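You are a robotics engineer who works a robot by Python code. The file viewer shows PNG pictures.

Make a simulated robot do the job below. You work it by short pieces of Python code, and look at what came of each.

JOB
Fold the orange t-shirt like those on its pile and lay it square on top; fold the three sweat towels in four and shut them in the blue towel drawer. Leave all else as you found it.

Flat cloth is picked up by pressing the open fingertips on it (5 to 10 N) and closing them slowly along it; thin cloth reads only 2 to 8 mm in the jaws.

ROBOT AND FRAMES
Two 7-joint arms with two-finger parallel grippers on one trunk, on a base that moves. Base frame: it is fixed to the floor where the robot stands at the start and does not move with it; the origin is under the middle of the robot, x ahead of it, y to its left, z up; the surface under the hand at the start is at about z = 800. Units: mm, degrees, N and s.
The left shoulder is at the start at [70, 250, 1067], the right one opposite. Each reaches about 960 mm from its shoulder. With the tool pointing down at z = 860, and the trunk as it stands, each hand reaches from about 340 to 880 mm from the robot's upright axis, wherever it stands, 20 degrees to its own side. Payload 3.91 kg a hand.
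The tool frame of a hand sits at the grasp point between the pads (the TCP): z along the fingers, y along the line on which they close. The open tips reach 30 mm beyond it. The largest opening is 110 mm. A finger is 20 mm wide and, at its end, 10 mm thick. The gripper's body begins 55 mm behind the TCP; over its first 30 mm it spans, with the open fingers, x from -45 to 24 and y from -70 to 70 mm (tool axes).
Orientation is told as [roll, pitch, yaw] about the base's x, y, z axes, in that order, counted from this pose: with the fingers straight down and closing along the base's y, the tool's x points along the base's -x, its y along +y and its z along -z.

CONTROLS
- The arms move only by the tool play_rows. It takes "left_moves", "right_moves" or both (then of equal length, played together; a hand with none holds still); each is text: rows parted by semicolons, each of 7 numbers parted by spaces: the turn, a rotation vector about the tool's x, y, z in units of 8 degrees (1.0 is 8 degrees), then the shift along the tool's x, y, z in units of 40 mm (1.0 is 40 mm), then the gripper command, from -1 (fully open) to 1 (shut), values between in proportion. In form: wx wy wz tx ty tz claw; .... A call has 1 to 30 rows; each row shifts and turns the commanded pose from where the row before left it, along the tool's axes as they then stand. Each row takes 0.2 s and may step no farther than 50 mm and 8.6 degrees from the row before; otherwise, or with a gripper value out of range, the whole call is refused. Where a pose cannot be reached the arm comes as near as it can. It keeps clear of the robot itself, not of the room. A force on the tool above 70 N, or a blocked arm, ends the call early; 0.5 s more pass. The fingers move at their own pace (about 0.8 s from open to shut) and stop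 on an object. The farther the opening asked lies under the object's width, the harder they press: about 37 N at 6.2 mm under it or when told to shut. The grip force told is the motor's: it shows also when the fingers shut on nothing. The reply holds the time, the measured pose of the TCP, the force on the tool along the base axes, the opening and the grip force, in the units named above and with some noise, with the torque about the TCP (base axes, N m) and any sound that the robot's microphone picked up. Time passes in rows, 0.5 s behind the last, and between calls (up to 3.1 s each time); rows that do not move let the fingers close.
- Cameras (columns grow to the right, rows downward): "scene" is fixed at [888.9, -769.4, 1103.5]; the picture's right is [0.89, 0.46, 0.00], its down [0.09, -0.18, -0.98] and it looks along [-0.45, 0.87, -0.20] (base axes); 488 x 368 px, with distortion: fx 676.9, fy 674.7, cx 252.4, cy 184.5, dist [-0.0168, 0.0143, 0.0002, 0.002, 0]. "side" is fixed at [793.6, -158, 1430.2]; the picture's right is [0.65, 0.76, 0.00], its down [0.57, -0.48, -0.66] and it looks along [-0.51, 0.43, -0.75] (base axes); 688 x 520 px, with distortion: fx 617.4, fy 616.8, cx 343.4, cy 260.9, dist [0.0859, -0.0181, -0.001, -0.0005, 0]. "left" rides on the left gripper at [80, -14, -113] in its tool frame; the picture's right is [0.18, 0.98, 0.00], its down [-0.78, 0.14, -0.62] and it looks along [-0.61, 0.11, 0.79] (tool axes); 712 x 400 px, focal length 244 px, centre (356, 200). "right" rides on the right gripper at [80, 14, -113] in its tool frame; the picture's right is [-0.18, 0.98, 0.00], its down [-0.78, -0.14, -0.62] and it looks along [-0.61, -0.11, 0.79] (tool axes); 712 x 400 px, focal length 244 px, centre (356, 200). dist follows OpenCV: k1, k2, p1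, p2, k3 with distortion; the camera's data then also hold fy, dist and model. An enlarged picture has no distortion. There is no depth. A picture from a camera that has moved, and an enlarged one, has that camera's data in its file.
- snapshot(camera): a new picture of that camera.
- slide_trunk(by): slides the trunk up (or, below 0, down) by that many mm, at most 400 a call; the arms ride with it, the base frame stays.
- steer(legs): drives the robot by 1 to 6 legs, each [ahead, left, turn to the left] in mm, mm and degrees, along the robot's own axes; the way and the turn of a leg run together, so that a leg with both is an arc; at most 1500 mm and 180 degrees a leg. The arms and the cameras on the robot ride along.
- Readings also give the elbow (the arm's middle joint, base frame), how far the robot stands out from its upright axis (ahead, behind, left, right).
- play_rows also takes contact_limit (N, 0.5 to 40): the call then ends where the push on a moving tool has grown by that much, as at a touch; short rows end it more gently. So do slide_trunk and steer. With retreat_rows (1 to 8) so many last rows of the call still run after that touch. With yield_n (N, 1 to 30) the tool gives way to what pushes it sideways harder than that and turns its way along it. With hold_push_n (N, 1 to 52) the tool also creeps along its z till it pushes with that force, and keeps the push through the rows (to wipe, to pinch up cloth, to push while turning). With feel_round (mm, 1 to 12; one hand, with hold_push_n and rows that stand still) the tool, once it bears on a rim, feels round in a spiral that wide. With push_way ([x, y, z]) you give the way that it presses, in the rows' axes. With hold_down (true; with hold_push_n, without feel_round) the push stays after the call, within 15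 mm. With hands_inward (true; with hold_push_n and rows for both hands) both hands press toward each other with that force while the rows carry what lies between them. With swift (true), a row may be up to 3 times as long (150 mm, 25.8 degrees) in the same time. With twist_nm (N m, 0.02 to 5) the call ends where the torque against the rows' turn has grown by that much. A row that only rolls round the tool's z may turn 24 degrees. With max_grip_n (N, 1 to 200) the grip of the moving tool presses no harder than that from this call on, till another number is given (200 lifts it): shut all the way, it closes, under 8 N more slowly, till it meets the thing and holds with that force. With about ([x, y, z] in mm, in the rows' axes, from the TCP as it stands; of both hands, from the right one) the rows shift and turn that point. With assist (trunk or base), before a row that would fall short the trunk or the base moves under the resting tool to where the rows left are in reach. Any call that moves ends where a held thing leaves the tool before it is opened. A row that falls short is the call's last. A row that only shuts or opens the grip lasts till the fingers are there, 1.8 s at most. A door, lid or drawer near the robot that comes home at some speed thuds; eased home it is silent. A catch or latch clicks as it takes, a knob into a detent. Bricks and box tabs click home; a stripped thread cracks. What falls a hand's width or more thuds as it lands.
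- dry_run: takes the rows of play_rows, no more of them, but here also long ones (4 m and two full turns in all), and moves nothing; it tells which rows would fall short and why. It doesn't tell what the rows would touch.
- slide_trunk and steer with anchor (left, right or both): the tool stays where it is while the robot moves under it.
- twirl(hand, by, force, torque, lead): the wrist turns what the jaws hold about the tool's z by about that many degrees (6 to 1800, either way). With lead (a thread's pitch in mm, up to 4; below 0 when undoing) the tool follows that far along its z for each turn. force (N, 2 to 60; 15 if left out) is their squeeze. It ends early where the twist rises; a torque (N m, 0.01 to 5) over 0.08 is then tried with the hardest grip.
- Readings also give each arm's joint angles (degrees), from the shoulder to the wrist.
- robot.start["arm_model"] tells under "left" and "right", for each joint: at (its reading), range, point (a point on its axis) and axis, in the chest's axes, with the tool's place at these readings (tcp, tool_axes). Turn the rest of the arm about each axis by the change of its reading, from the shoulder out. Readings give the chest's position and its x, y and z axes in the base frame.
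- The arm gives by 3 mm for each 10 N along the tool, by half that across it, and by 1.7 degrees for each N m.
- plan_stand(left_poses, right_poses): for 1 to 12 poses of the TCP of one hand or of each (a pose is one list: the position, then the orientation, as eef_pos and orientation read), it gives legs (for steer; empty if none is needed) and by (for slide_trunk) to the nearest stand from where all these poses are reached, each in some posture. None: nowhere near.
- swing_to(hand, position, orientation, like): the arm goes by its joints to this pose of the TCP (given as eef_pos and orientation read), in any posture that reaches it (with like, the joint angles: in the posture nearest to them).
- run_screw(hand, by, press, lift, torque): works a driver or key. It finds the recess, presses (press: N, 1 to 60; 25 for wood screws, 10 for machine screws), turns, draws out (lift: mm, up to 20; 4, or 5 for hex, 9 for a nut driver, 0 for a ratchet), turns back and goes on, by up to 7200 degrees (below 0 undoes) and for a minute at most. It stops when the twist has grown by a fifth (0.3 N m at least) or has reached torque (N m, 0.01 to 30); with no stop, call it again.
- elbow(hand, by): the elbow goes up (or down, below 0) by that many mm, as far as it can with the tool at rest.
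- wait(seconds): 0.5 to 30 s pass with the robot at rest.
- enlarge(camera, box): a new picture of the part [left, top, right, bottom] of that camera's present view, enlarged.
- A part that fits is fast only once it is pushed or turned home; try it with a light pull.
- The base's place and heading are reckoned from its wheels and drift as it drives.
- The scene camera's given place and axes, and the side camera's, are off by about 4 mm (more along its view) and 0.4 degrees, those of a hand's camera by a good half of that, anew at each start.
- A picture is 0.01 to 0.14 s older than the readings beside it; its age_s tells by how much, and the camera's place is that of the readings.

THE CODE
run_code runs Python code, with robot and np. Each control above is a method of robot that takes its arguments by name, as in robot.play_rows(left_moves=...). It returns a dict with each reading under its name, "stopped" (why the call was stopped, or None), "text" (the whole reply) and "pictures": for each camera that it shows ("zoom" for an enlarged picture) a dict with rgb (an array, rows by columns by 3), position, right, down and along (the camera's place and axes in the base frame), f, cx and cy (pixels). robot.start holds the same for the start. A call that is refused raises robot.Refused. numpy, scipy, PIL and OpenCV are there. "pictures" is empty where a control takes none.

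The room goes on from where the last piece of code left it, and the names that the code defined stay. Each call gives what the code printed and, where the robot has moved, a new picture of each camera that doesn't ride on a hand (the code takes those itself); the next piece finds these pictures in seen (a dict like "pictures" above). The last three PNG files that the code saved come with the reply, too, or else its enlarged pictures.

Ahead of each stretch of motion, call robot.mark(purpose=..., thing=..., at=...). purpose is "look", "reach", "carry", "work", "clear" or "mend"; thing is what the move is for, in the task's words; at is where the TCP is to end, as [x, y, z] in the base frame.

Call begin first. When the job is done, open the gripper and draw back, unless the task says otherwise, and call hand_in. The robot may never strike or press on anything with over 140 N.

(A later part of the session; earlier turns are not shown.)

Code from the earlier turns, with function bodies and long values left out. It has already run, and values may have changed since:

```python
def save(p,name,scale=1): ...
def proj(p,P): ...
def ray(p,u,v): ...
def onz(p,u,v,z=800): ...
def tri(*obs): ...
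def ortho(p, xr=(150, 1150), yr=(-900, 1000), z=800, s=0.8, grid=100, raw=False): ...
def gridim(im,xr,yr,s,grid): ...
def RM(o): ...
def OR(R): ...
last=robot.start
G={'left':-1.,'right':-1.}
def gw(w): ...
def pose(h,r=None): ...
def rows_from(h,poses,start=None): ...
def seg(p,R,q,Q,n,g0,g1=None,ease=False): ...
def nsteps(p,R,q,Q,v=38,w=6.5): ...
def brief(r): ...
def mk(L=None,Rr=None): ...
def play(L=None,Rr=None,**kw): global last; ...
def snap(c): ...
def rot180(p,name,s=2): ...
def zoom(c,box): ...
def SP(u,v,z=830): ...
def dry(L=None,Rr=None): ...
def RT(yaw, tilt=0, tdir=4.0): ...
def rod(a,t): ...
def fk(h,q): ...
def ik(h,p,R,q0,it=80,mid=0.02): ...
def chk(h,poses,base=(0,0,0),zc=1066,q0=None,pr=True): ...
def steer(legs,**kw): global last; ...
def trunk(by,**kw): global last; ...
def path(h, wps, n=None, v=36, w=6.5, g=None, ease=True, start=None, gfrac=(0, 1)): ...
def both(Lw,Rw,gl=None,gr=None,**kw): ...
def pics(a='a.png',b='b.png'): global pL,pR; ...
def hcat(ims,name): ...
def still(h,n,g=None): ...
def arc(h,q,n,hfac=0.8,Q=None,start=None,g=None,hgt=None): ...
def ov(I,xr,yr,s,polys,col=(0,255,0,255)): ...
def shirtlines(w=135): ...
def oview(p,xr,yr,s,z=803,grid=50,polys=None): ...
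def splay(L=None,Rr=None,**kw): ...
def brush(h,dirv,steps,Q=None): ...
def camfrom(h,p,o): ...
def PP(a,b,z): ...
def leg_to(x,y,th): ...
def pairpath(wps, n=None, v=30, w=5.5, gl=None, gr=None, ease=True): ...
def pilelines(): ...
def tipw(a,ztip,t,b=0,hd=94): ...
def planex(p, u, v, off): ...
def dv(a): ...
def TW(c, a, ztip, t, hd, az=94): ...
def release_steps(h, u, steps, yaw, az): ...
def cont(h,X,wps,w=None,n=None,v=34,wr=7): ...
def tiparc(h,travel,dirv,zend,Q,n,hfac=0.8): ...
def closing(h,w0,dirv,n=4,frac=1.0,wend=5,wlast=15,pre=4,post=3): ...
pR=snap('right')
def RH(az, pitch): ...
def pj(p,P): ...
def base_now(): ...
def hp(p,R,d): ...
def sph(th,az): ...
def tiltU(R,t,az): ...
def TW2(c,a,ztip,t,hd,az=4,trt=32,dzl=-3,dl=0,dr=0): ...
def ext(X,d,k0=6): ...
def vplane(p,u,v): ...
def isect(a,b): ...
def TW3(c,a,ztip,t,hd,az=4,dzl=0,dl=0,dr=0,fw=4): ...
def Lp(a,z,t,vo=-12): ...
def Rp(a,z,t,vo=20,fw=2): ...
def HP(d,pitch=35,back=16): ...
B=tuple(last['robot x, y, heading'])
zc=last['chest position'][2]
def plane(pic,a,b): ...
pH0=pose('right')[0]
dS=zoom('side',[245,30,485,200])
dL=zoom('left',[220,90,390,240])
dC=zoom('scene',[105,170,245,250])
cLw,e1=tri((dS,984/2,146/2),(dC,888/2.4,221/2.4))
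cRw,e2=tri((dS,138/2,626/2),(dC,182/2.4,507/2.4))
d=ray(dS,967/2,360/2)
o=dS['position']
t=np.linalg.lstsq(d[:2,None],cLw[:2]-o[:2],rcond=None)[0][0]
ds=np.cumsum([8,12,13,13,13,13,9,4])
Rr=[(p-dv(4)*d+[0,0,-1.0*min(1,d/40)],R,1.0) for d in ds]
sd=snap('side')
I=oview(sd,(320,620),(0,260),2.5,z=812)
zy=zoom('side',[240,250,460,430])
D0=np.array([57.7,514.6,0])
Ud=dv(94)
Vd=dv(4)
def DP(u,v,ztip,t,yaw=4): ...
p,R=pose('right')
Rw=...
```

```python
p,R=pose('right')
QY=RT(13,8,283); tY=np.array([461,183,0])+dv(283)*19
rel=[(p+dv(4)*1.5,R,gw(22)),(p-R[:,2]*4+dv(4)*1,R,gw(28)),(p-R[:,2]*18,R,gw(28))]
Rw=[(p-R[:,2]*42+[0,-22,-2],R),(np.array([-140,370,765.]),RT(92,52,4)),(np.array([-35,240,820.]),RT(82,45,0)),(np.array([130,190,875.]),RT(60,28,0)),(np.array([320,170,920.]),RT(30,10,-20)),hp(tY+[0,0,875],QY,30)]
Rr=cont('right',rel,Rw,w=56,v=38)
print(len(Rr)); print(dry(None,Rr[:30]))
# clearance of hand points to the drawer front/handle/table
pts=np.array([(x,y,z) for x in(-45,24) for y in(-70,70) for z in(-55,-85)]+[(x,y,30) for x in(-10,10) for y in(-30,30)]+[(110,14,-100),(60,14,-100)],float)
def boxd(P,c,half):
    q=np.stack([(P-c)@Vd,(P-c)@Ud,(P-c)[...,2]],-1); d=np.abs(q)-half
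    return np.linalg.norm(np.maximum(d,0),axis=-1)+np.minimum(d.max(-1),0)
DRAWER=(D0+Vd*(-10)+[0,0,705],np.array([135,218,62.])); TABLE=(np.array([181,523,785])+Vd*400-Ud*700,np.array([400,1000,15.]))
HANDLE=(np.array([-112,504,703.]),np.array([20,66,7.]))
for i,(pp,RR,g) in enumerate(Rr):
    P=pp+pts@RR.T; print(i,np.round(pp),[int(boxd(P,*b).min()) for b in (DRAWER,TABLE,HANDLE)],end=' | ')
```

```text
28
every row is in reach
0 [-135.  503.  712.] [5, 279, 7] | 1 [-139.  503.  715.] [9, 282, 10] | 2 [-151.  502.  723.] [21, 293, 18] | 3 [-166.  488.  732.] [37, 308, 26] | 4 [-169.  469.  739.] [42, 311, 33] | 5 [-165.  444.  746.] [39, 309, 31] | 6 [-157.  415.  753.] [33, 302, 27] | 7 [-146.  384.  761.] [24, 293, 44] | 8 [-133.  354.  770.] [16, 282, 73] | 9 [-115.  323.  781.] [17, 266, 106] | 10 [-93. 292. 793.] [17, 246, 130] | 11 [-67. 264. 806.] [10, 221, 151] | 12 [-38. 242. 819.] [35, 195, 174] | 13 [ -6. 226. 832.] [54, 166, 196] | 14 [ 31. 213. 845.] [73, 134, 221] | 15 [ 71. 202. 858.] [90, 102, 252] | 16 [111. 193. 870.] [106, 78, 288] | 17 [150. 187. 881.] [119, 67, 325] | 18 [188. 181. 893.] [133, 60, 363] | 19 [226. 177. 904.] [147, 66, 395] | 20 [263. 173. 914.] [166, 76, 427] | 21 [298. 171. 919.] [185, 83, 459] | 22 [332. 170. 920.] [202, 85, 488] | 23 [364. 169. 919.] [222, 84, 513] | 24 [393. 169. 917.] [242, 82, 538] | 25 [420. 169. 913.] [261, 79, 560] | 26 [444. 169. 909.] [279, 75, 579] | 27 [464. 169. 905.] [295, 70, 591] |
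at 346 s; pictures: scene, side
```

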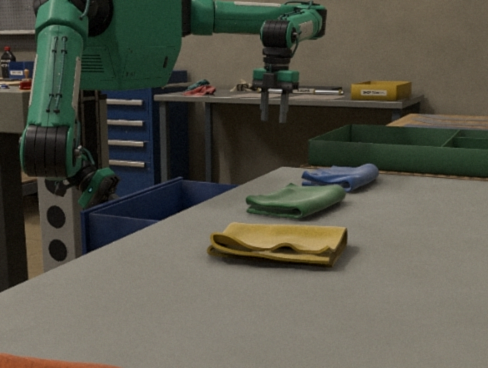

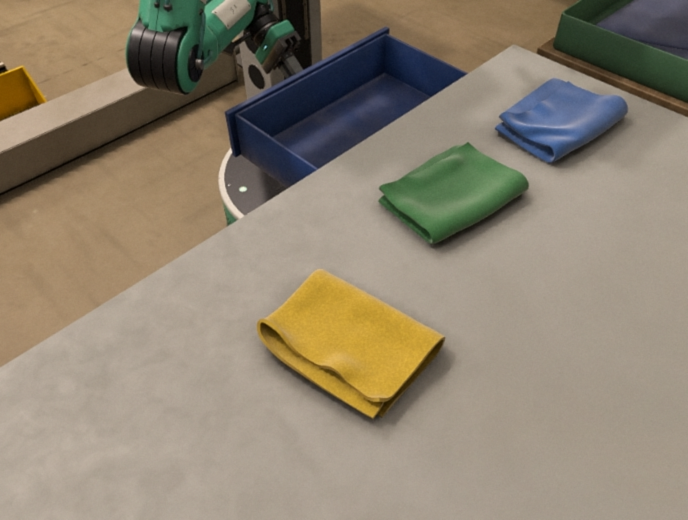

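```python
Rw=[(p-R[:,2]*44+[0,-22,-2],R),(np.array([-160,365,772.]),RT(92,52,4)),(np.array([-60,215,830.]),RT(82,45,0)),(np.array([130,175,880.]),RT(60,28,0)),(np.array([320,167,920.]),RT(30,10,-20)),hp(tY+[0,0,875],QY,30)]
Rr=cont('right',rel,Rw,w=56,v=40)
print(len(Rr),[min(int(boxd(pp+pts@RR.T,*b).min()) for b in (DRAWER,TABLE,HANDLE)) for pp,RR,g in Rr])
t=dry(None,Rr); print(t)
if 'every row' in t:
    robot.mark(purpose='clear',thing='blue towel drawer',at=[float(x) for x in Rr[3][0]])
    r=splay(None,Rr[:4])
    robot.mark(purpose='reach',thing='yellow sweat towel',at=[float(x) for x in Rr[-1][0]])
    r=splay(None,Rr[4:])
    pics('a.png','b.png')
```

```text
28 [5, 9, 18, 27, 35, 36, 38, 41, 40, 36, 39, 39, 59, 76, 92, 106, 92, 74, 64, 65, 75, 82, 85, 84, 82, 79, 75, 70]
right hand would fall short: row 27, 28 (row 27: joint 1, 2 at its end (1 is at the shoulder); short by 23.0 mm and 3.0 degrees; another posture of the arm reaches the last pose; with assist the robot looks for a place from which the rows are in reach)
at 346 s; pictures: scene, side
```

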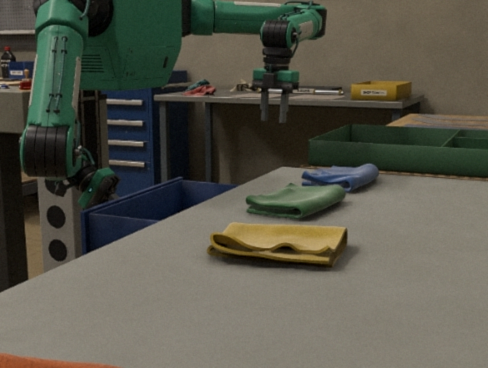

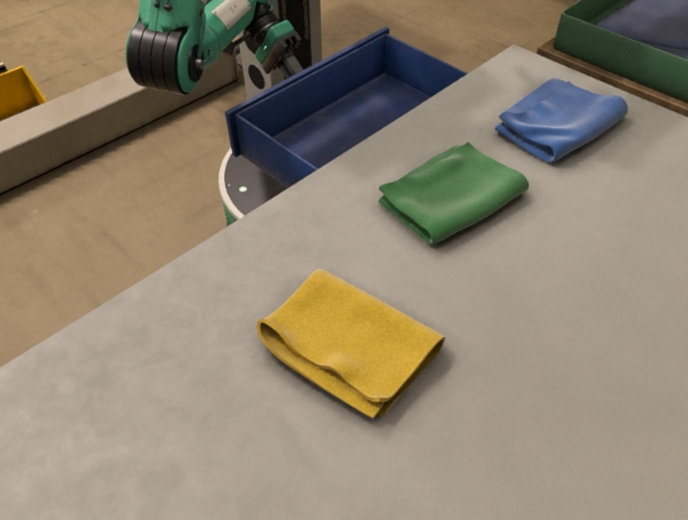

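```python
QB=RT(90,8,180); tB=np.array([440+2,658,0])+dv(180)*19
def trial(Rw,v=38):
    X=cont('right',rel,Rw,w=56,v=v)
    print(len(X),[min(int(boxd(pp+pts@RR.T,*b).min()) for b in (DRAWER,TABLE,HANDLE)) for pp,RR,g in X]); print(dry(None,X[:30]))
    chk('right',[x[:2] for x in X[3::2]],B,zc)
    return X
X1=trial([(p-R[:,2]*46+[0,5,3],R),(np.array([-150,535,800.]),RT(94,56,4)),(np.array([-40,570,835.]),RT(94,52,4)),(np.array([120,610,880.]),RT(93,35,4)),(np.array([290,640,915.]),RT(92,10,4)),hp(tB+[0,0,875],QB,30)])
```

```text
24 [5, 9, 18, 31, 32, 37, 46, 25, 14, 23, 34, 45, 56, 67, 60, 56, 67, 75, 80, 81, 82, 80, 75, 70]
right hand would fall short: row 11, 12, 13, 14, 15, 16, 17, 18, 19, 20, 21, 22, 23, 24 (row 11: the arm would meet the robot's body; short by 18.0 mm and 2.0 degrees; another posture of the arm reaches the last pose; with assist the robot looks for a place from which the rows are in reach)
   r [-170.  504.  737.] q [  -2   48 -106  129  -65  -95   14] err 0 0 margin 15 j4 elbow [-213.  145.  921.]
   r [-162.  523.  782.] q [-13  47 -95 134 -71 -92   4] err 0 0 margin 10 j4 elbow [-262.  147.  923.]
   r [-122.  548.  814.] q [-14  43 -88 140 -66 -91  -7] err 0 0 margin 4 j4 elbow [-269.  167.  905.]
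   r [-47. 568. 833.] q [ -8  38 -77 143 -50 -90 -18] err 0 0 margin 1 j4 elbow [-239.  197.  878.]
   r [ 27. 588. 855.] q [ -5  27 -58 143 -30 -94 -35] err 0 0 margin 1 j4 elbow [-226.  262.  839.]
   r [104. 607. 876.] q [   0   11  -41  137  -16 -102  -53] err 0 0 margin 7 j4 elbow [-195.  366.  808.]
   r [181. 622. 896.] q [  12   -1  -29  125   -8 -113  -64] err 0 0 margin 2 j6 elbow [-118.  453.  815.]
   r [256. 635. 913.] q [  36   12  -40  109   25 -115  -41] err 3 1 margin 0 j6 elbow [ 34. 373. 894.]
   r [324. 645. 915.] q [  62   21  -66   90   59 -100  -28] err 0 0 margin 15 j6 elbow [ 132.  324. 1033.]
   r [382. 653. 911.] q [ 73  16 -77  71  74 -93 -35] err 0 0 margin 22 j6 elbow [ 164.  358. 1095.]
   r [427. 658. 905.] q [ 78   9 -83  50  83 -92 -46] err 0 0 margin 23 j6 elbow [ 177.  413. 1121.]
at 346 s; pictures: scene, side
```

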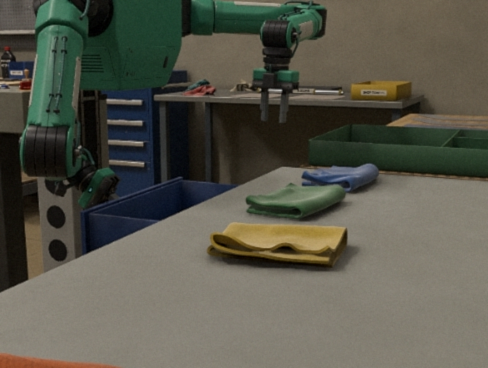

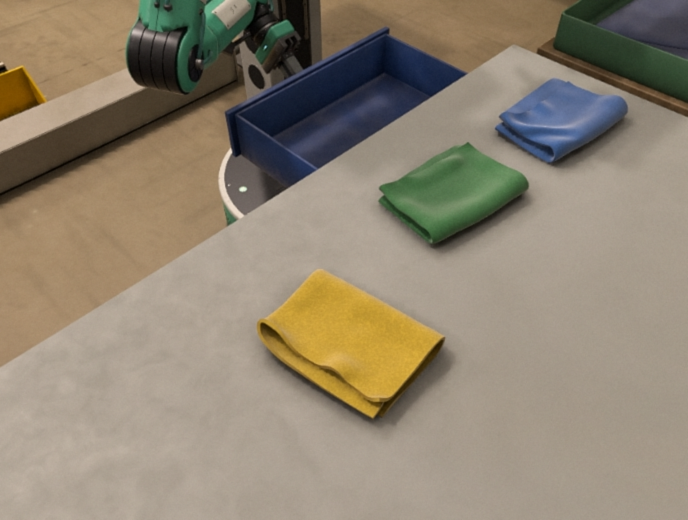

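```python
for dz in (70,100):
    z_=zc+dz; print('trunk',dz)
    s0=(p-R[:,2]*44+[0,0,dz],R)
    G0=G['right']
    X=path('right',[(np.array([-90,480,835.]),RT(92,42,4)),(np.array([60,400,870.]),RT(70,22,0)),(np.array([300,240,915.]),RT(32,8,-20)),hp(tY+[0,0,875],tiltU(QY,4,13),30)],start=s0)
    chk('right',[s0]+[x[:2] for x in X[1::2]],B,z_)
    chk('right',[(np.array([100,450,900.]),RT(40,0)),hp(tY+[0,0,800],tiltU(QY,4,13),30),hp(np.array([428,398,800.]),RT(90,6,180),30),hp(tB+[0,0,800],RT(90,6,180),30),hp(tB+[0,0,950],RT(90,0,180),30)],B,z_,q0=[80,30,-100,90,90,-80,0])
```

```text
trunk 70
   r [-171.  500.  809.] q [  -3   49 -106  129  -65  -95   14] err 0 0 margin 15 j4 elbow [-214.  142.  994.]
   r [-132.  492.  822.] q [   0   53 -101  135  -55  -91   11] err 0 0 margin 9 j4 elbow [-199.  125. 1014.]
   r [-82. 477. 837.] q [  6  57 -95 141 -39 -87   9] err 0 0 margin 3 j4 elbow [-170.  106. 1041.]
   r [-26. 451. 851.] q [ 14  63 -86 144 -16 -82  11] err 0 0 margin 0 j4 elbow [-144.   86. 1081.]
   r [ 35. 415. 865.] q [ 23  70 -77 142  10 -74  12] err 0 0 margin 2 j4 elbow [-126.   66. 1131.]
   r [ 98. 376. 879.] q [ 31  73 -71 135  32 -70  10] err 0 0 margin 9 j4 elbow [-117.   57. 1162.]
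   r [161. 332. 895.] q [ 37  74 -66 126  47 -69   6] err 0 0 margin 18 j4 elbow [-109.   56. 1176.]
   r [223. 287. 908.] q [ 42  72 -63 113  59 -72   3] err 0 0 margin 31 j4 elbow [ -91.   62. 1174.]
   r [285. 248. 915.] q [ 47  67 -61  99  66 -76   0] err 0 0 margin 39 j6 elbow [ -61.   77. 1162.]
   r [345. 218. 914.] q [ 51  61 -60  85  66 -79  -2] err 0 0 margin 36 j6 elbow [ -23.  101. 1147.]
   r [399. 193. 912.] q [ 55  54 -59  70  64 -80  -4] err 0 0 margin 35 j6 elbow [  17.  132. 1139.]
   r [444. 175. 907.] q [ 60  46 -60  54  62 -79  -7] err 0 0 margin 36 j6 elbow [  58.  169. 1138.]
   r [100. 450. 900.] q [  76   59 -109  130   64  -72   40] err 0 0 margin 14 j4 elbow [  19.  110. 1213.]
   r [462. 168. 830.] q [  72   39 -101   36   92  -60  -10] err 0 0 margin 34 j4 elbow [ 106.  214. 1168.]
   r [431. 398. 830.] q [  74   30 -102   51   94  -71  -65] err 0 0 margin 44 j6 elbow [ 138.  270. 1169.]
   r [426. 658. 830.] q [  73    3 -102   36   93  -74  -52] err 0 0 margin 26 j2 elbow [ 166.  455. 1151.]
   r [423. 658. 980.] q [  86   13 -101   61   92  -78  -38] err 0 0 margin 36 j2 elbow [ 182.  386. 1244.]
trunk 100
   r [-171.  500.  839.] q [  -3   49 -106  129  -65  -95   14] err 0 0 margin 15 j4 elbow [-214.  142. 1024.]
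   r [-130.  492.  836.] q [   2   52 -102  133  -54  -90   13] err 0 0 margin 11 j4 elbow [-190.  128. 1040.]
   r [-79. 476. 835.] q [  8  56 -97 136 -38 -84  12] err 0 0 margin 8 j4 elbow [-162.  111. 1066.]
   r [-23. 449. 846.] q [ 16  62 -89 139 -17 -79  15] err 0 0 margin 5 j4 elbow [-137.   91. 1104.]
   r [ 37. 414. 864.] q [ 25  68 -81 138   8 -71  14] err 0 0 margin 6 j4 elbow [-120.   71. 1153.]
   r [100. 375. 879.] q [ 32  72 -75 131  29 -67  11] err 0 0 margin 13 j4 elbow [-111.   62. 1183.]
   r [163. 331. 895.] q [ 38  73 -71 123  44 -66   8] err 0 0 margin 21 j4 elbow [-102.   60. 1198.]
   r [225. 286. 908.] q [ 43  71 -68 111  57 -68   4] err 0 0 margin 33 j4 elbow [ -85.   65. 1200.]
   r [286. 248. 915.] q [ 48  66 -66  97  65 -72   0] err 0 0 margin 43 j6 elbow [ -55.   80. 1189.]
   r [345. 217. 914.] q [ 52  60 -64  82  66 -75  -2] err 0 0 margin 40 j6 elbow [ -19.  104. 1175.]
   r [399. 193. 912.] q [ 56  53 -64  67  65 -76  -4] err 0 0 margin 39 j6 elbow [  21.  136. 1166.]
   r [444. 175. 907.] q [ 60  45 -64  51  64 -75  -7] err 0 0 margin 40 j6 elbow [  61.  175. 1164.]
   r [100. 450. 900.] q [  73   58 -110  127   61  -69   40] err 0 0 margin 17 j4 elbow [  23.  116. 1230.]
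   r [462. 168. 830.] q [  68   35 -100   28   94  -58  -13] err 0 0 margin 26 j4 elbow [ 112.  236. 1176.]
   r [431. 398. 830.] q [  71   27 -102   46   94  -69  -68] err 0 0 margin 44 j4 elbow [ 138.  284. 1182.]
   r [426. 658. 830.] q [  70    0 -101   30   93  -72  -56] err 0 0 margin 23 j2 elbow [ 158.  475. 1162.]
   r [423. 658. 980.] q [  84   12 -101   59   91  -76  -39] err 0 0 margin 35 j2 elbow [ 181.  391. 1257.]
at 346 s; pictures: none, as the robot has not moved
```

```python
p,R=pose('right')
X=rel+[(p-R[:,2]*36+[-3,0,0],R,gw(30)),(p-R[:,2]*46+[-5,0,0],R,gw(34))]
robot.mark(purpose='clear',thing='blue towel drawer',at=[float(x) for x in X[-1][0]])
r=splay(None,X)
robot.mark(purpose='reach',thing='yellow sweat towel',at=[float(x) for x in tY+[0,0,905]])
r=trunk(100); print(brief(r)); zc=last['chest position'][2]; print(zc)
QY=tiltU(RT(13,8,283),2,13)
X=path('right',[(np.array([-90,480,850.]),RT(92,42,4)),(np.array([60,400,875.]),RT(70,22,0)),(np.array([300,240,918.]),RT(32,8,-20)),hp(tY+[0,0,875],QY,30)],g=gw(56))
print(len(X),[min(int(boxd(pp+pts@RR.T,*b).min()) for b in (DRAWER,TABLE,HANDLE)) for pp,RR,g in X]); print(dry(None,X))
```

```text
t=347.4 stop=None
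 l p=[146.  787.9 948.6] o=[ -3.    0.  -90.2] F=[ 0.1 -0.2  0.3] w=40.3 gf=0.0 q=[ 88  32 -98 118  87 -83  -8]
 r p=[-181.5  499.9  739.9] o=[-51.7   0.2  94. ] F=[0.5 0.1 1. ] w=33.6 gf=0.0 q=[  12   44 -124  129  -60 -107   20]
t=349.1 stop=None
 l p=[ 146.8  787.4 1047.7] o=[ -3.1   0.  -90.2] F=[ 0.1 -0.3  0.2] w=40.3 gf=0.1 q=[ 88  32 -98 118  87 -83  -8]
 r p=[-181.   500.1  839.8] o=[-51.8   0.1  94. ] F=[ 0.2 -0.2  1. ] w=33.6 gf=0.0 q=[  12   43 -124  129  -60 -107   20]
1302.8
23 [78, 61, 47, 41, 44, 49, 55, 62, 69, 76, 75, 74, 71, 74, 80, 83, 84, 83, 81, 79, 76, 73, 70]
every row is in reach
at 349 s; pictures: scene, side
```

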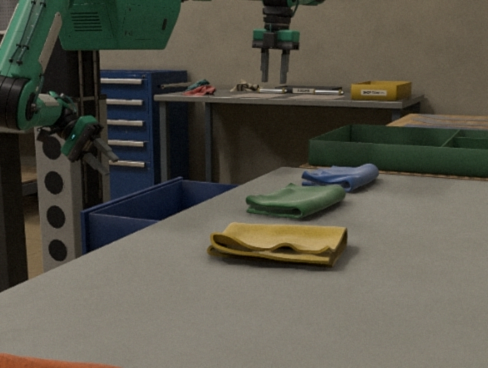

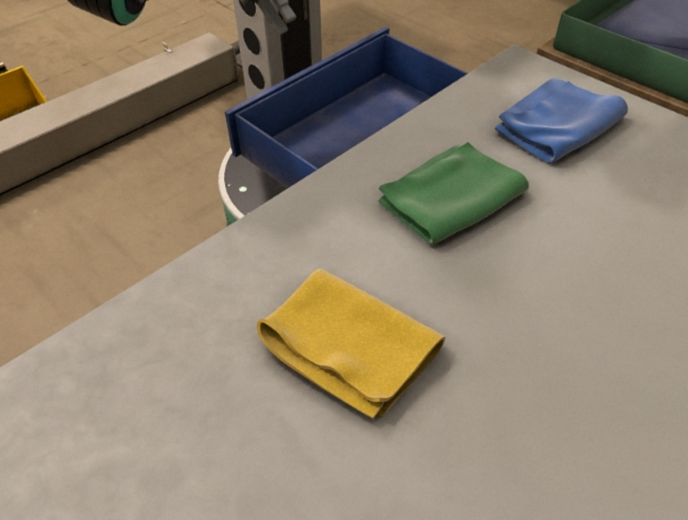

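```python
r=splay(None,X[:8]); pDr=snap('right'); save(pDr,'a.png',2)
r=splay(None,X[8:]); pics(None,'b.png')
I=oview(pR,(320,620),(0,260),2.5,z=812); I.save('c.png')
```

```text
t=351.4 stop=None
 l p=[ 145.8  787.1 1048.8] o=[ -3.    0.1 -90.2] F=[-0.1 -0.2  0.1] w=40.3 gf=0.1 q=[ 88  32 -98 119  87 -83  -7]
 r p=[ 32.9 416.5 869. ] o=[-24.8  -6.9  75.9] F=[-0.2  0.3  0.3] w=42.6 gf=0.2 q=[ 35  69 -93 139   6 -72  18]
t=355.8 stop=None
 l p=[ 146.2  787.  1048.6] o=[ -3.    0.1 -90.2] F=[-0.1 -0.2  0. ] w=40.3 gf=0.1 q=[ 88  32 -98 119  87 -83  -7]
 r p=[461.7 166.  905.6] o=[-8.  -2.  12.9] F=[ 0.1  0.  -0.1] w=54.7 gf=0.0 q=[ 66  43 -74  43  71 -74  -8]
at 356 s; pictures: scene, side, a.png, b.png, c.png
```

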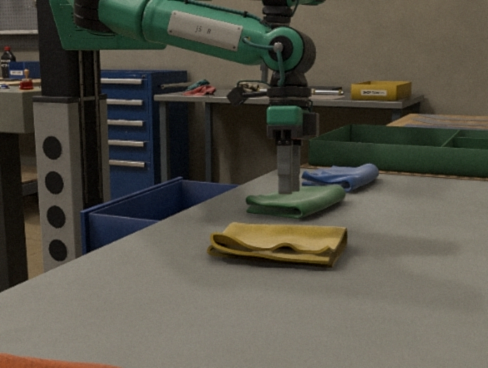

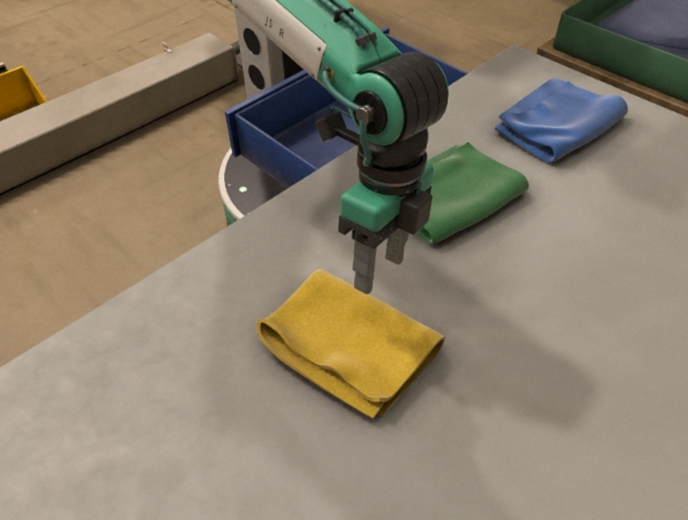

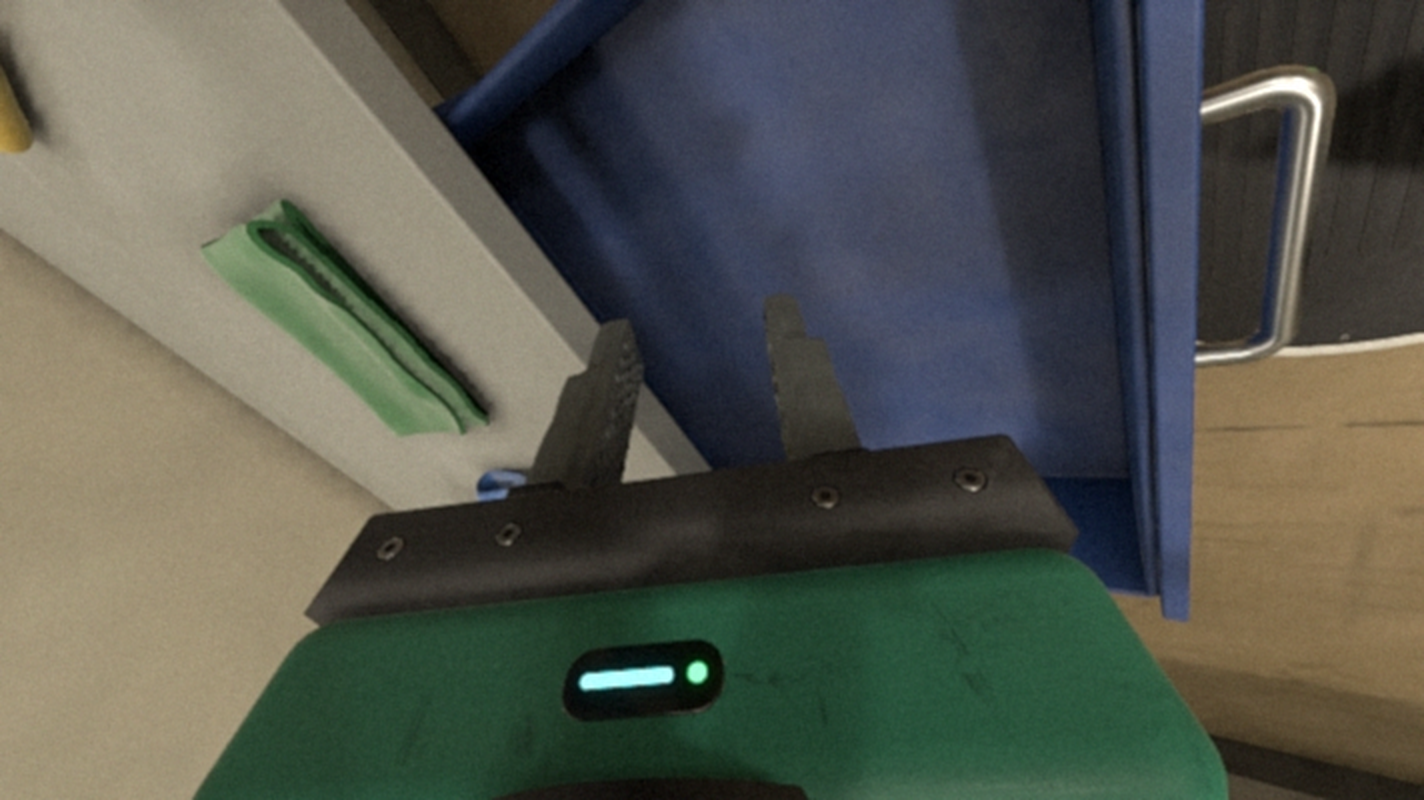

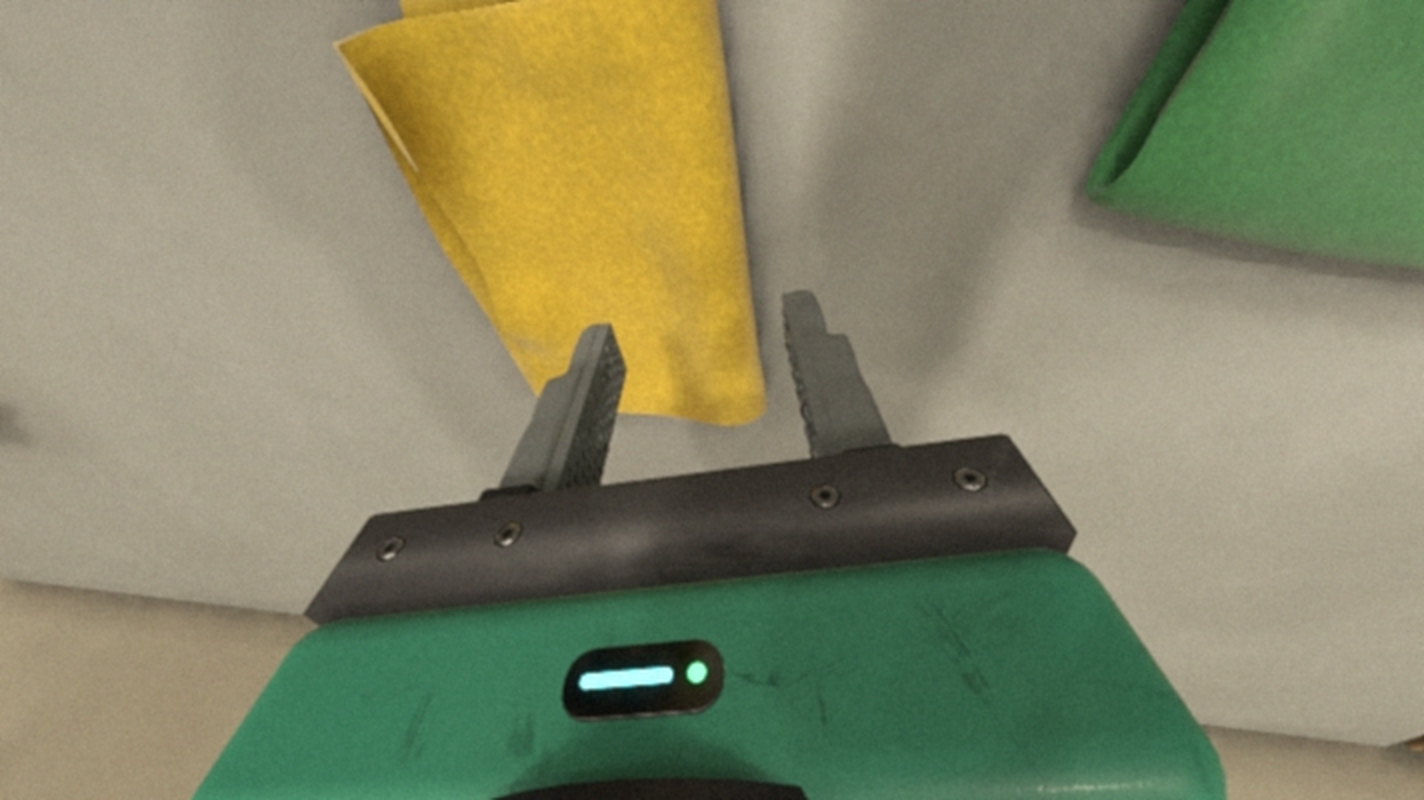

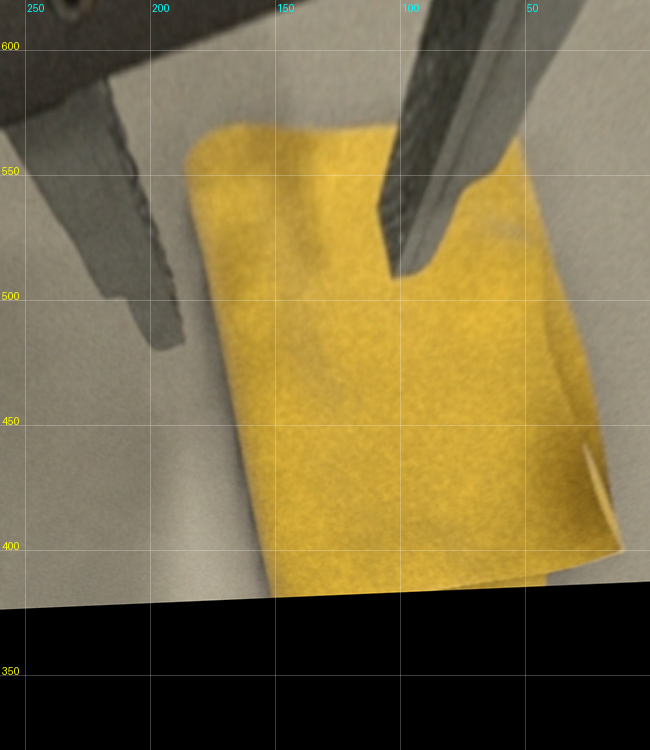

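```python
QY=tiltU(RT(11.5,11,281.5),1,11.5); tY=np.array([466,152.5,810.])
X=path('right',[hp(tY+[0,3,30],QY,30),hp(tY,QY,30)],v=18)
r=splay(None,X)
pics(None,'b.png'); z1=zoom('side',[240,220,460,430]); save(z1,'c.png',1.5)
```

```text
t=357.2 stop=None
 l p=[ 146.3  787.1 1048.5] o=[ -3.    0.1 -90.2] F=[-0.1 -0.2  0.1] w=40.3 gf=0.0 q=[ 88  32 -98 119  87 -83  -7]
 r p=[464.9 158.5 838.8] o=[-11.2  -0.9  11.3] F=[0.1 0.4 0.1] w=54.7 gf=0.1 q=[ 63  35 -74  28  68 -67 -11]
at 357 s; pictures: scene, side, b.png, c.png
```

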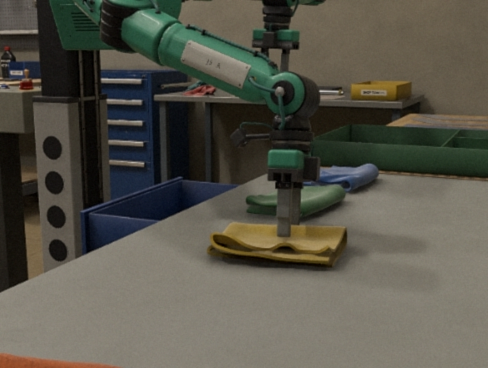

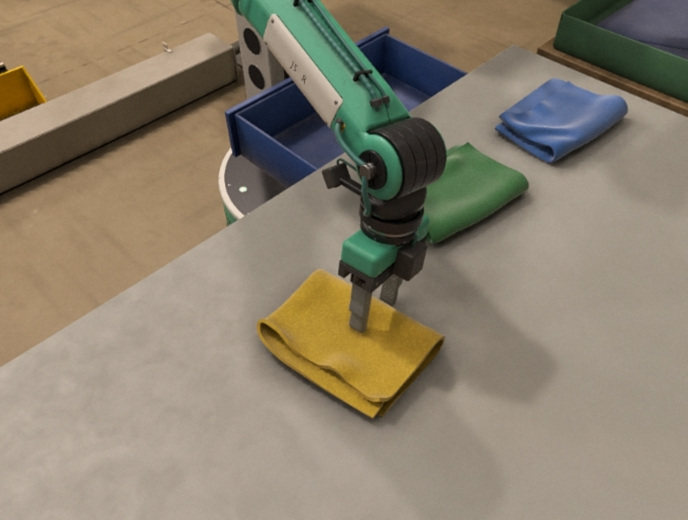

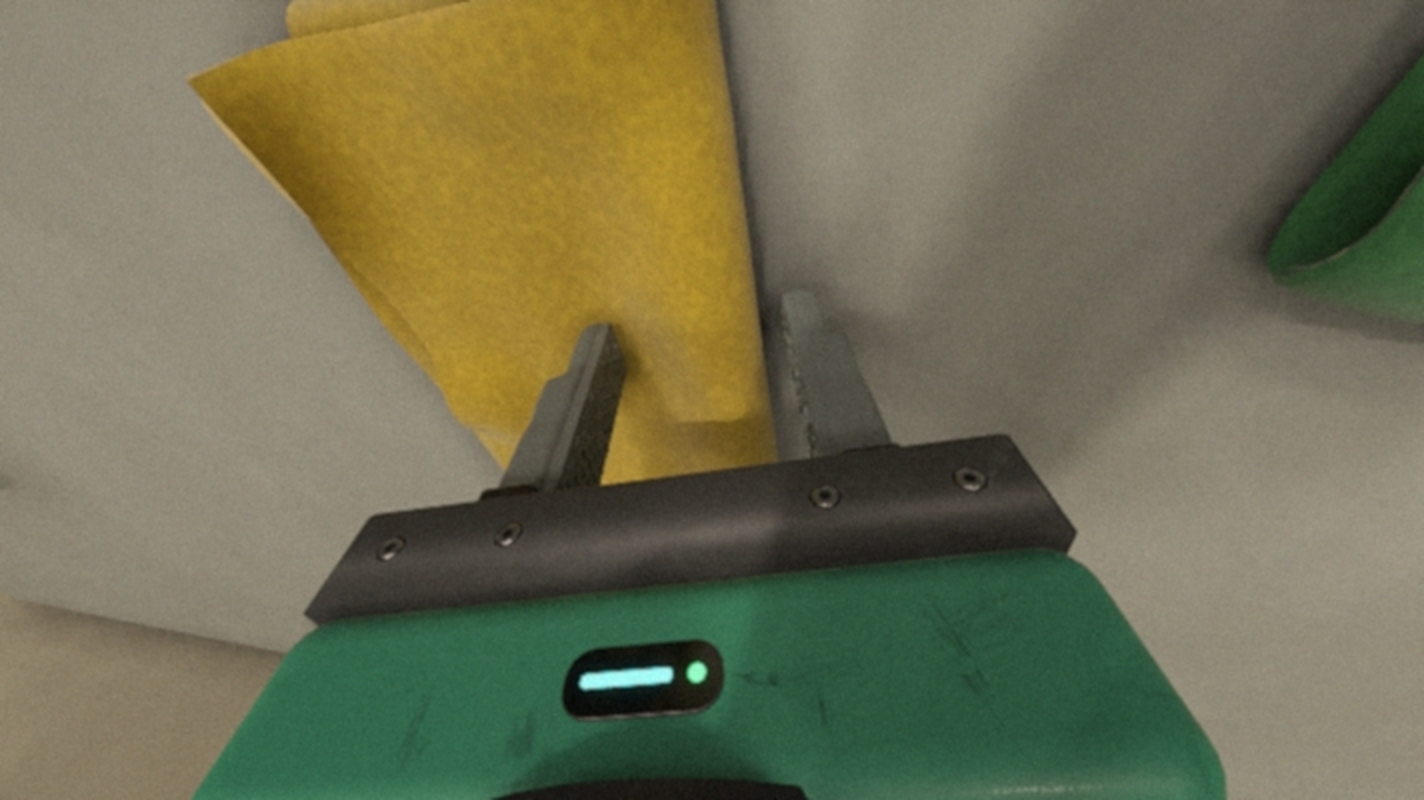

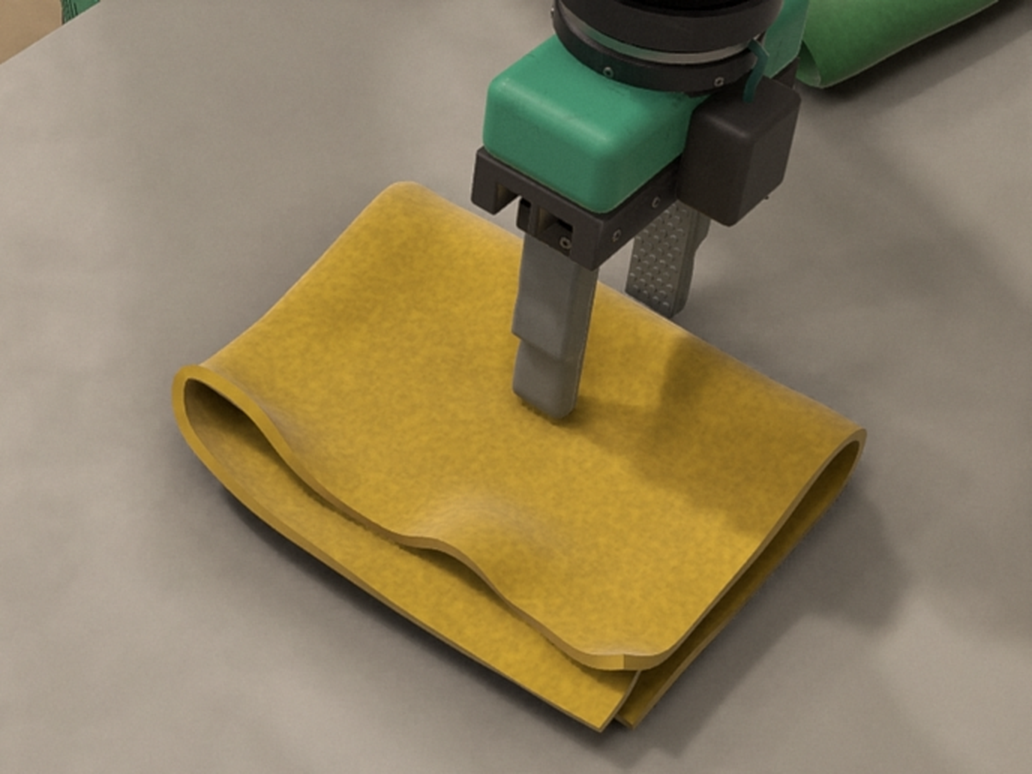

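```python
r=splay(None,closing('right',55,dv(281.5),n=5,wend=13,wlast=22),hold_push_n=7)
pics(None,'b.png'); z1=zoom('side',[240,220,460,430]); save(z1,'c.png',1.5)
```

```text
t=359.4 stop=None
 l p=[ 145.9  788.2 1048.4] o=[ -3.    0.  -90.2] F=[ 0.1 -0.1  0.3] w=40.3 gf=0.0 q=[ 88  32 -98 119  87 -83  -7]
 r p=[470.8 139.9 833.3] o=[-11.4  -1.1  11.2] F=[-0.3  2.   8.8] w=19.8 gf=2.3 q=[ 65  27 -72  10  70 -63 -22]
  !! right hand out of reach, approached as far as the arm can: row 10 (row 10: the arm is stretched; short by 2.0 mm and 0.0 degrees)
at 360 s; pictures: scene, side, b.png, c.png
```

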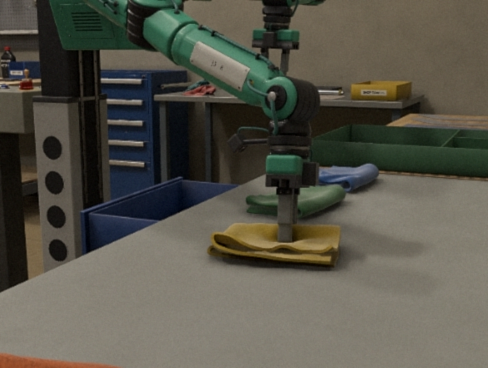

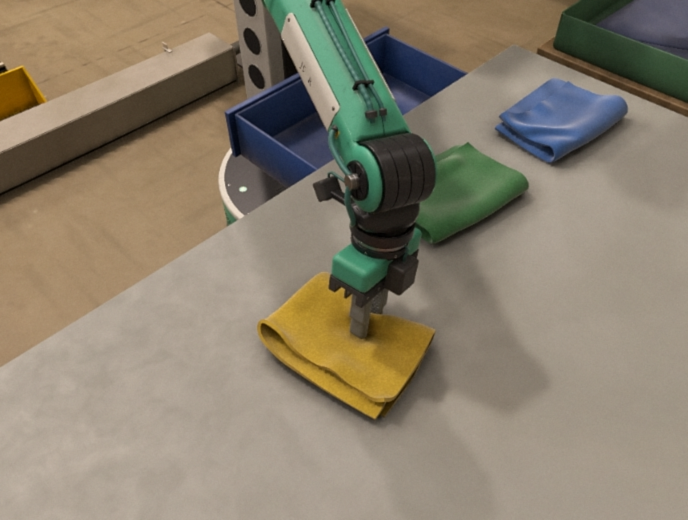

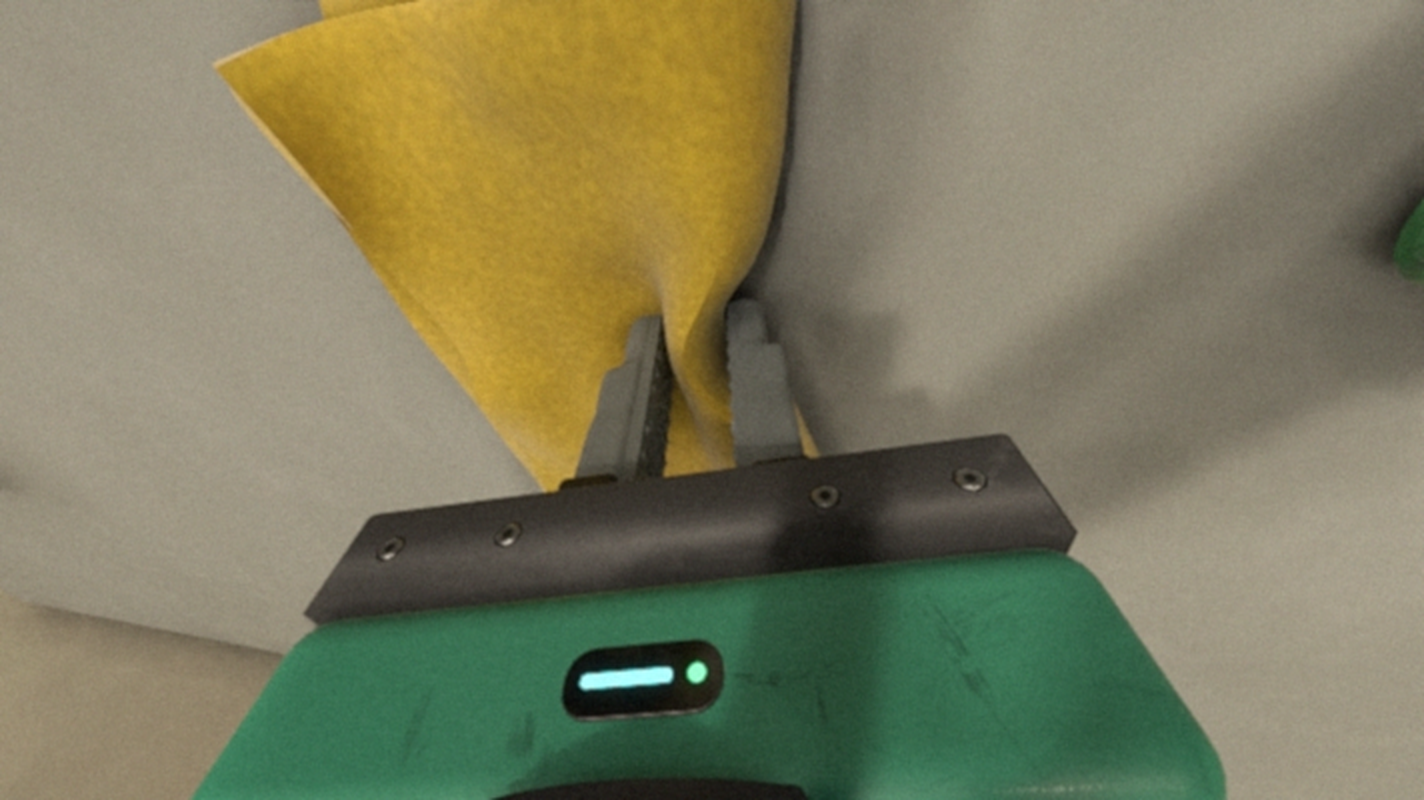

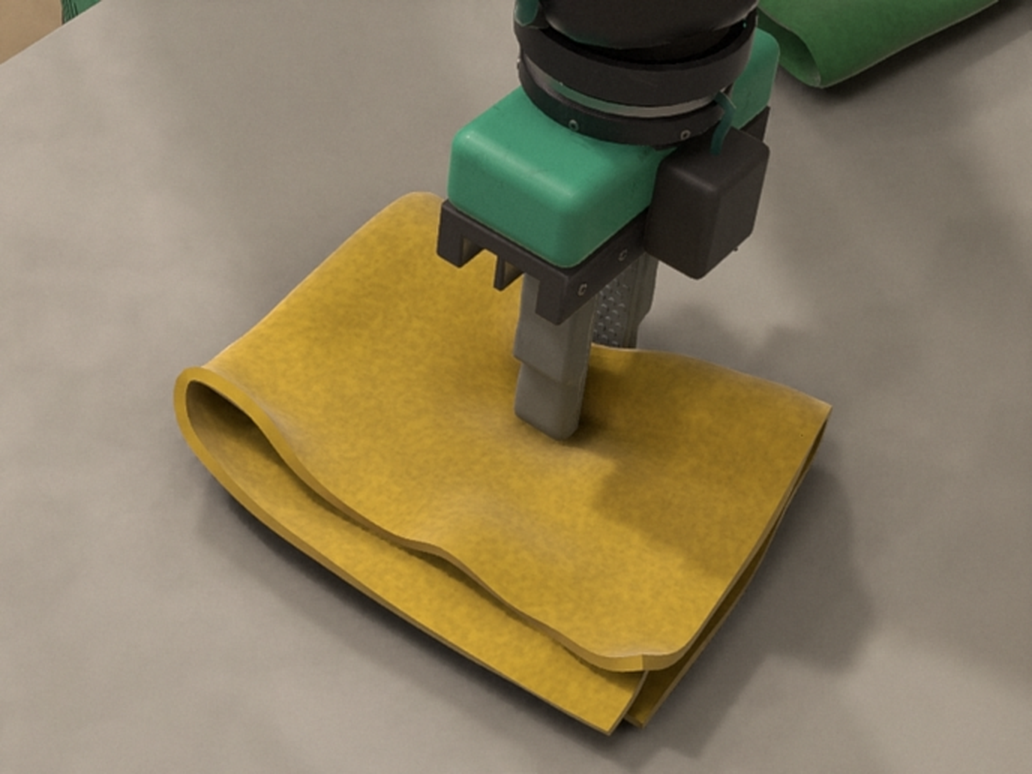

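```python
p,R=pose('right')
r=splay(None,[(p,R,1.0)]*3)
pics(None,'b.png')
```

```text
t=360.7 stop=None
 l p=[ 145.8  788.2 1048.4] o=[ -3.    0.  -90.2] F=[0.1 0.  0.2] w=40.3 gf=0.0 q=[ 88  32 -98 119  87 -83  -7]
 r p=[470.  138.3 833.8] o=[-11.3  -1.1  11.2] F=[ 1.3 -0.8  9.9] w=9.6 gf=36.8 q=[ 65  27 -72   9  70 -63 -23]
at 361 s; pictures: scene, side, b.png
```

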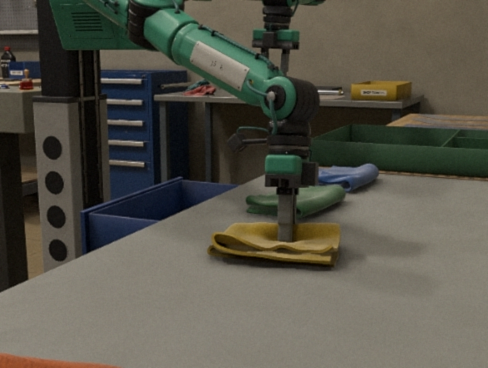

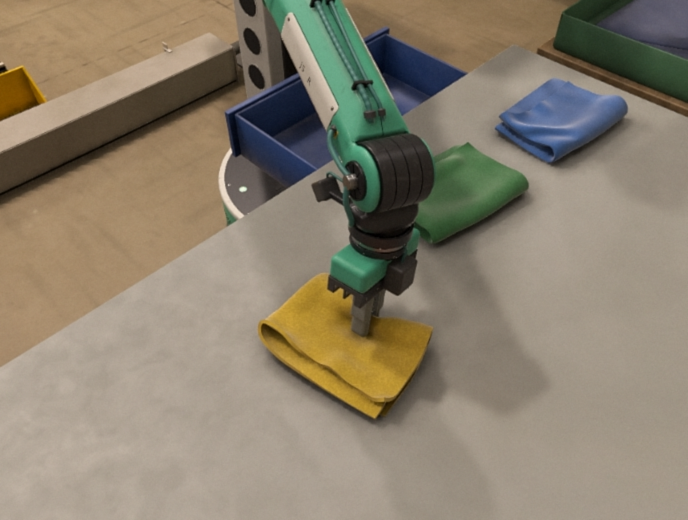

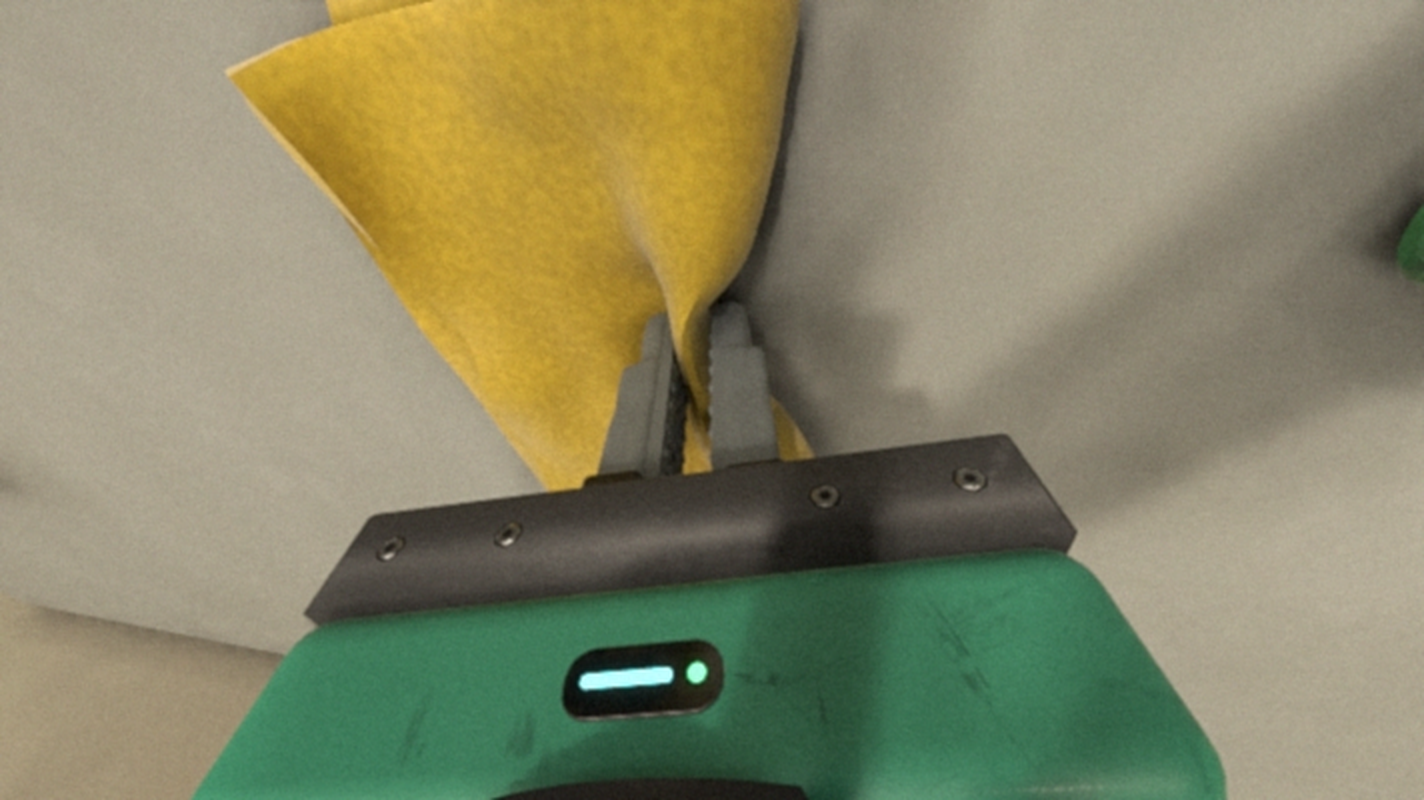

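```python
p,R=pose('right')
X=path('right',[(p+[-6,-2,50],R),(p+[-30,5,115],tiltU(RT(9,0),-13,99)),(np.array([340,215,975.]),tiltU(RT(6,0),-14,96))],v=28)
robot.mark(purpose='carry',thing='yellow sweat towel',at=[float(x) for x in X[-1][0]])
r=splay(None,X)
pics(None,'b.png'); z1=zoom('side',[200,90,440,330]); save(z1,'c.png',1.5); z2=zoom('scene',[140,80,320,220]); save(z2,'a.png',2)
```

```text
t=363.3 stop=None
 l p=[ 146.5  786.6 1048.5] o=[ -3.    0.1 -90.2] F=[ 0.1 -0.2 -0.1] w=40.3 gf=0.1 q=[ 88  32 -98 119  87 -83  -7]
 r p=[338.  214.9 972.8] o=[-13.7   0.3   6.2] F=[ 0.3  0.  -0.8] w=9.0 gf=35.2 q=[ 63  61 -73  87  65 -88  23]
at 365 s; pictures: scene, side, b.png, c.png, a.png
```

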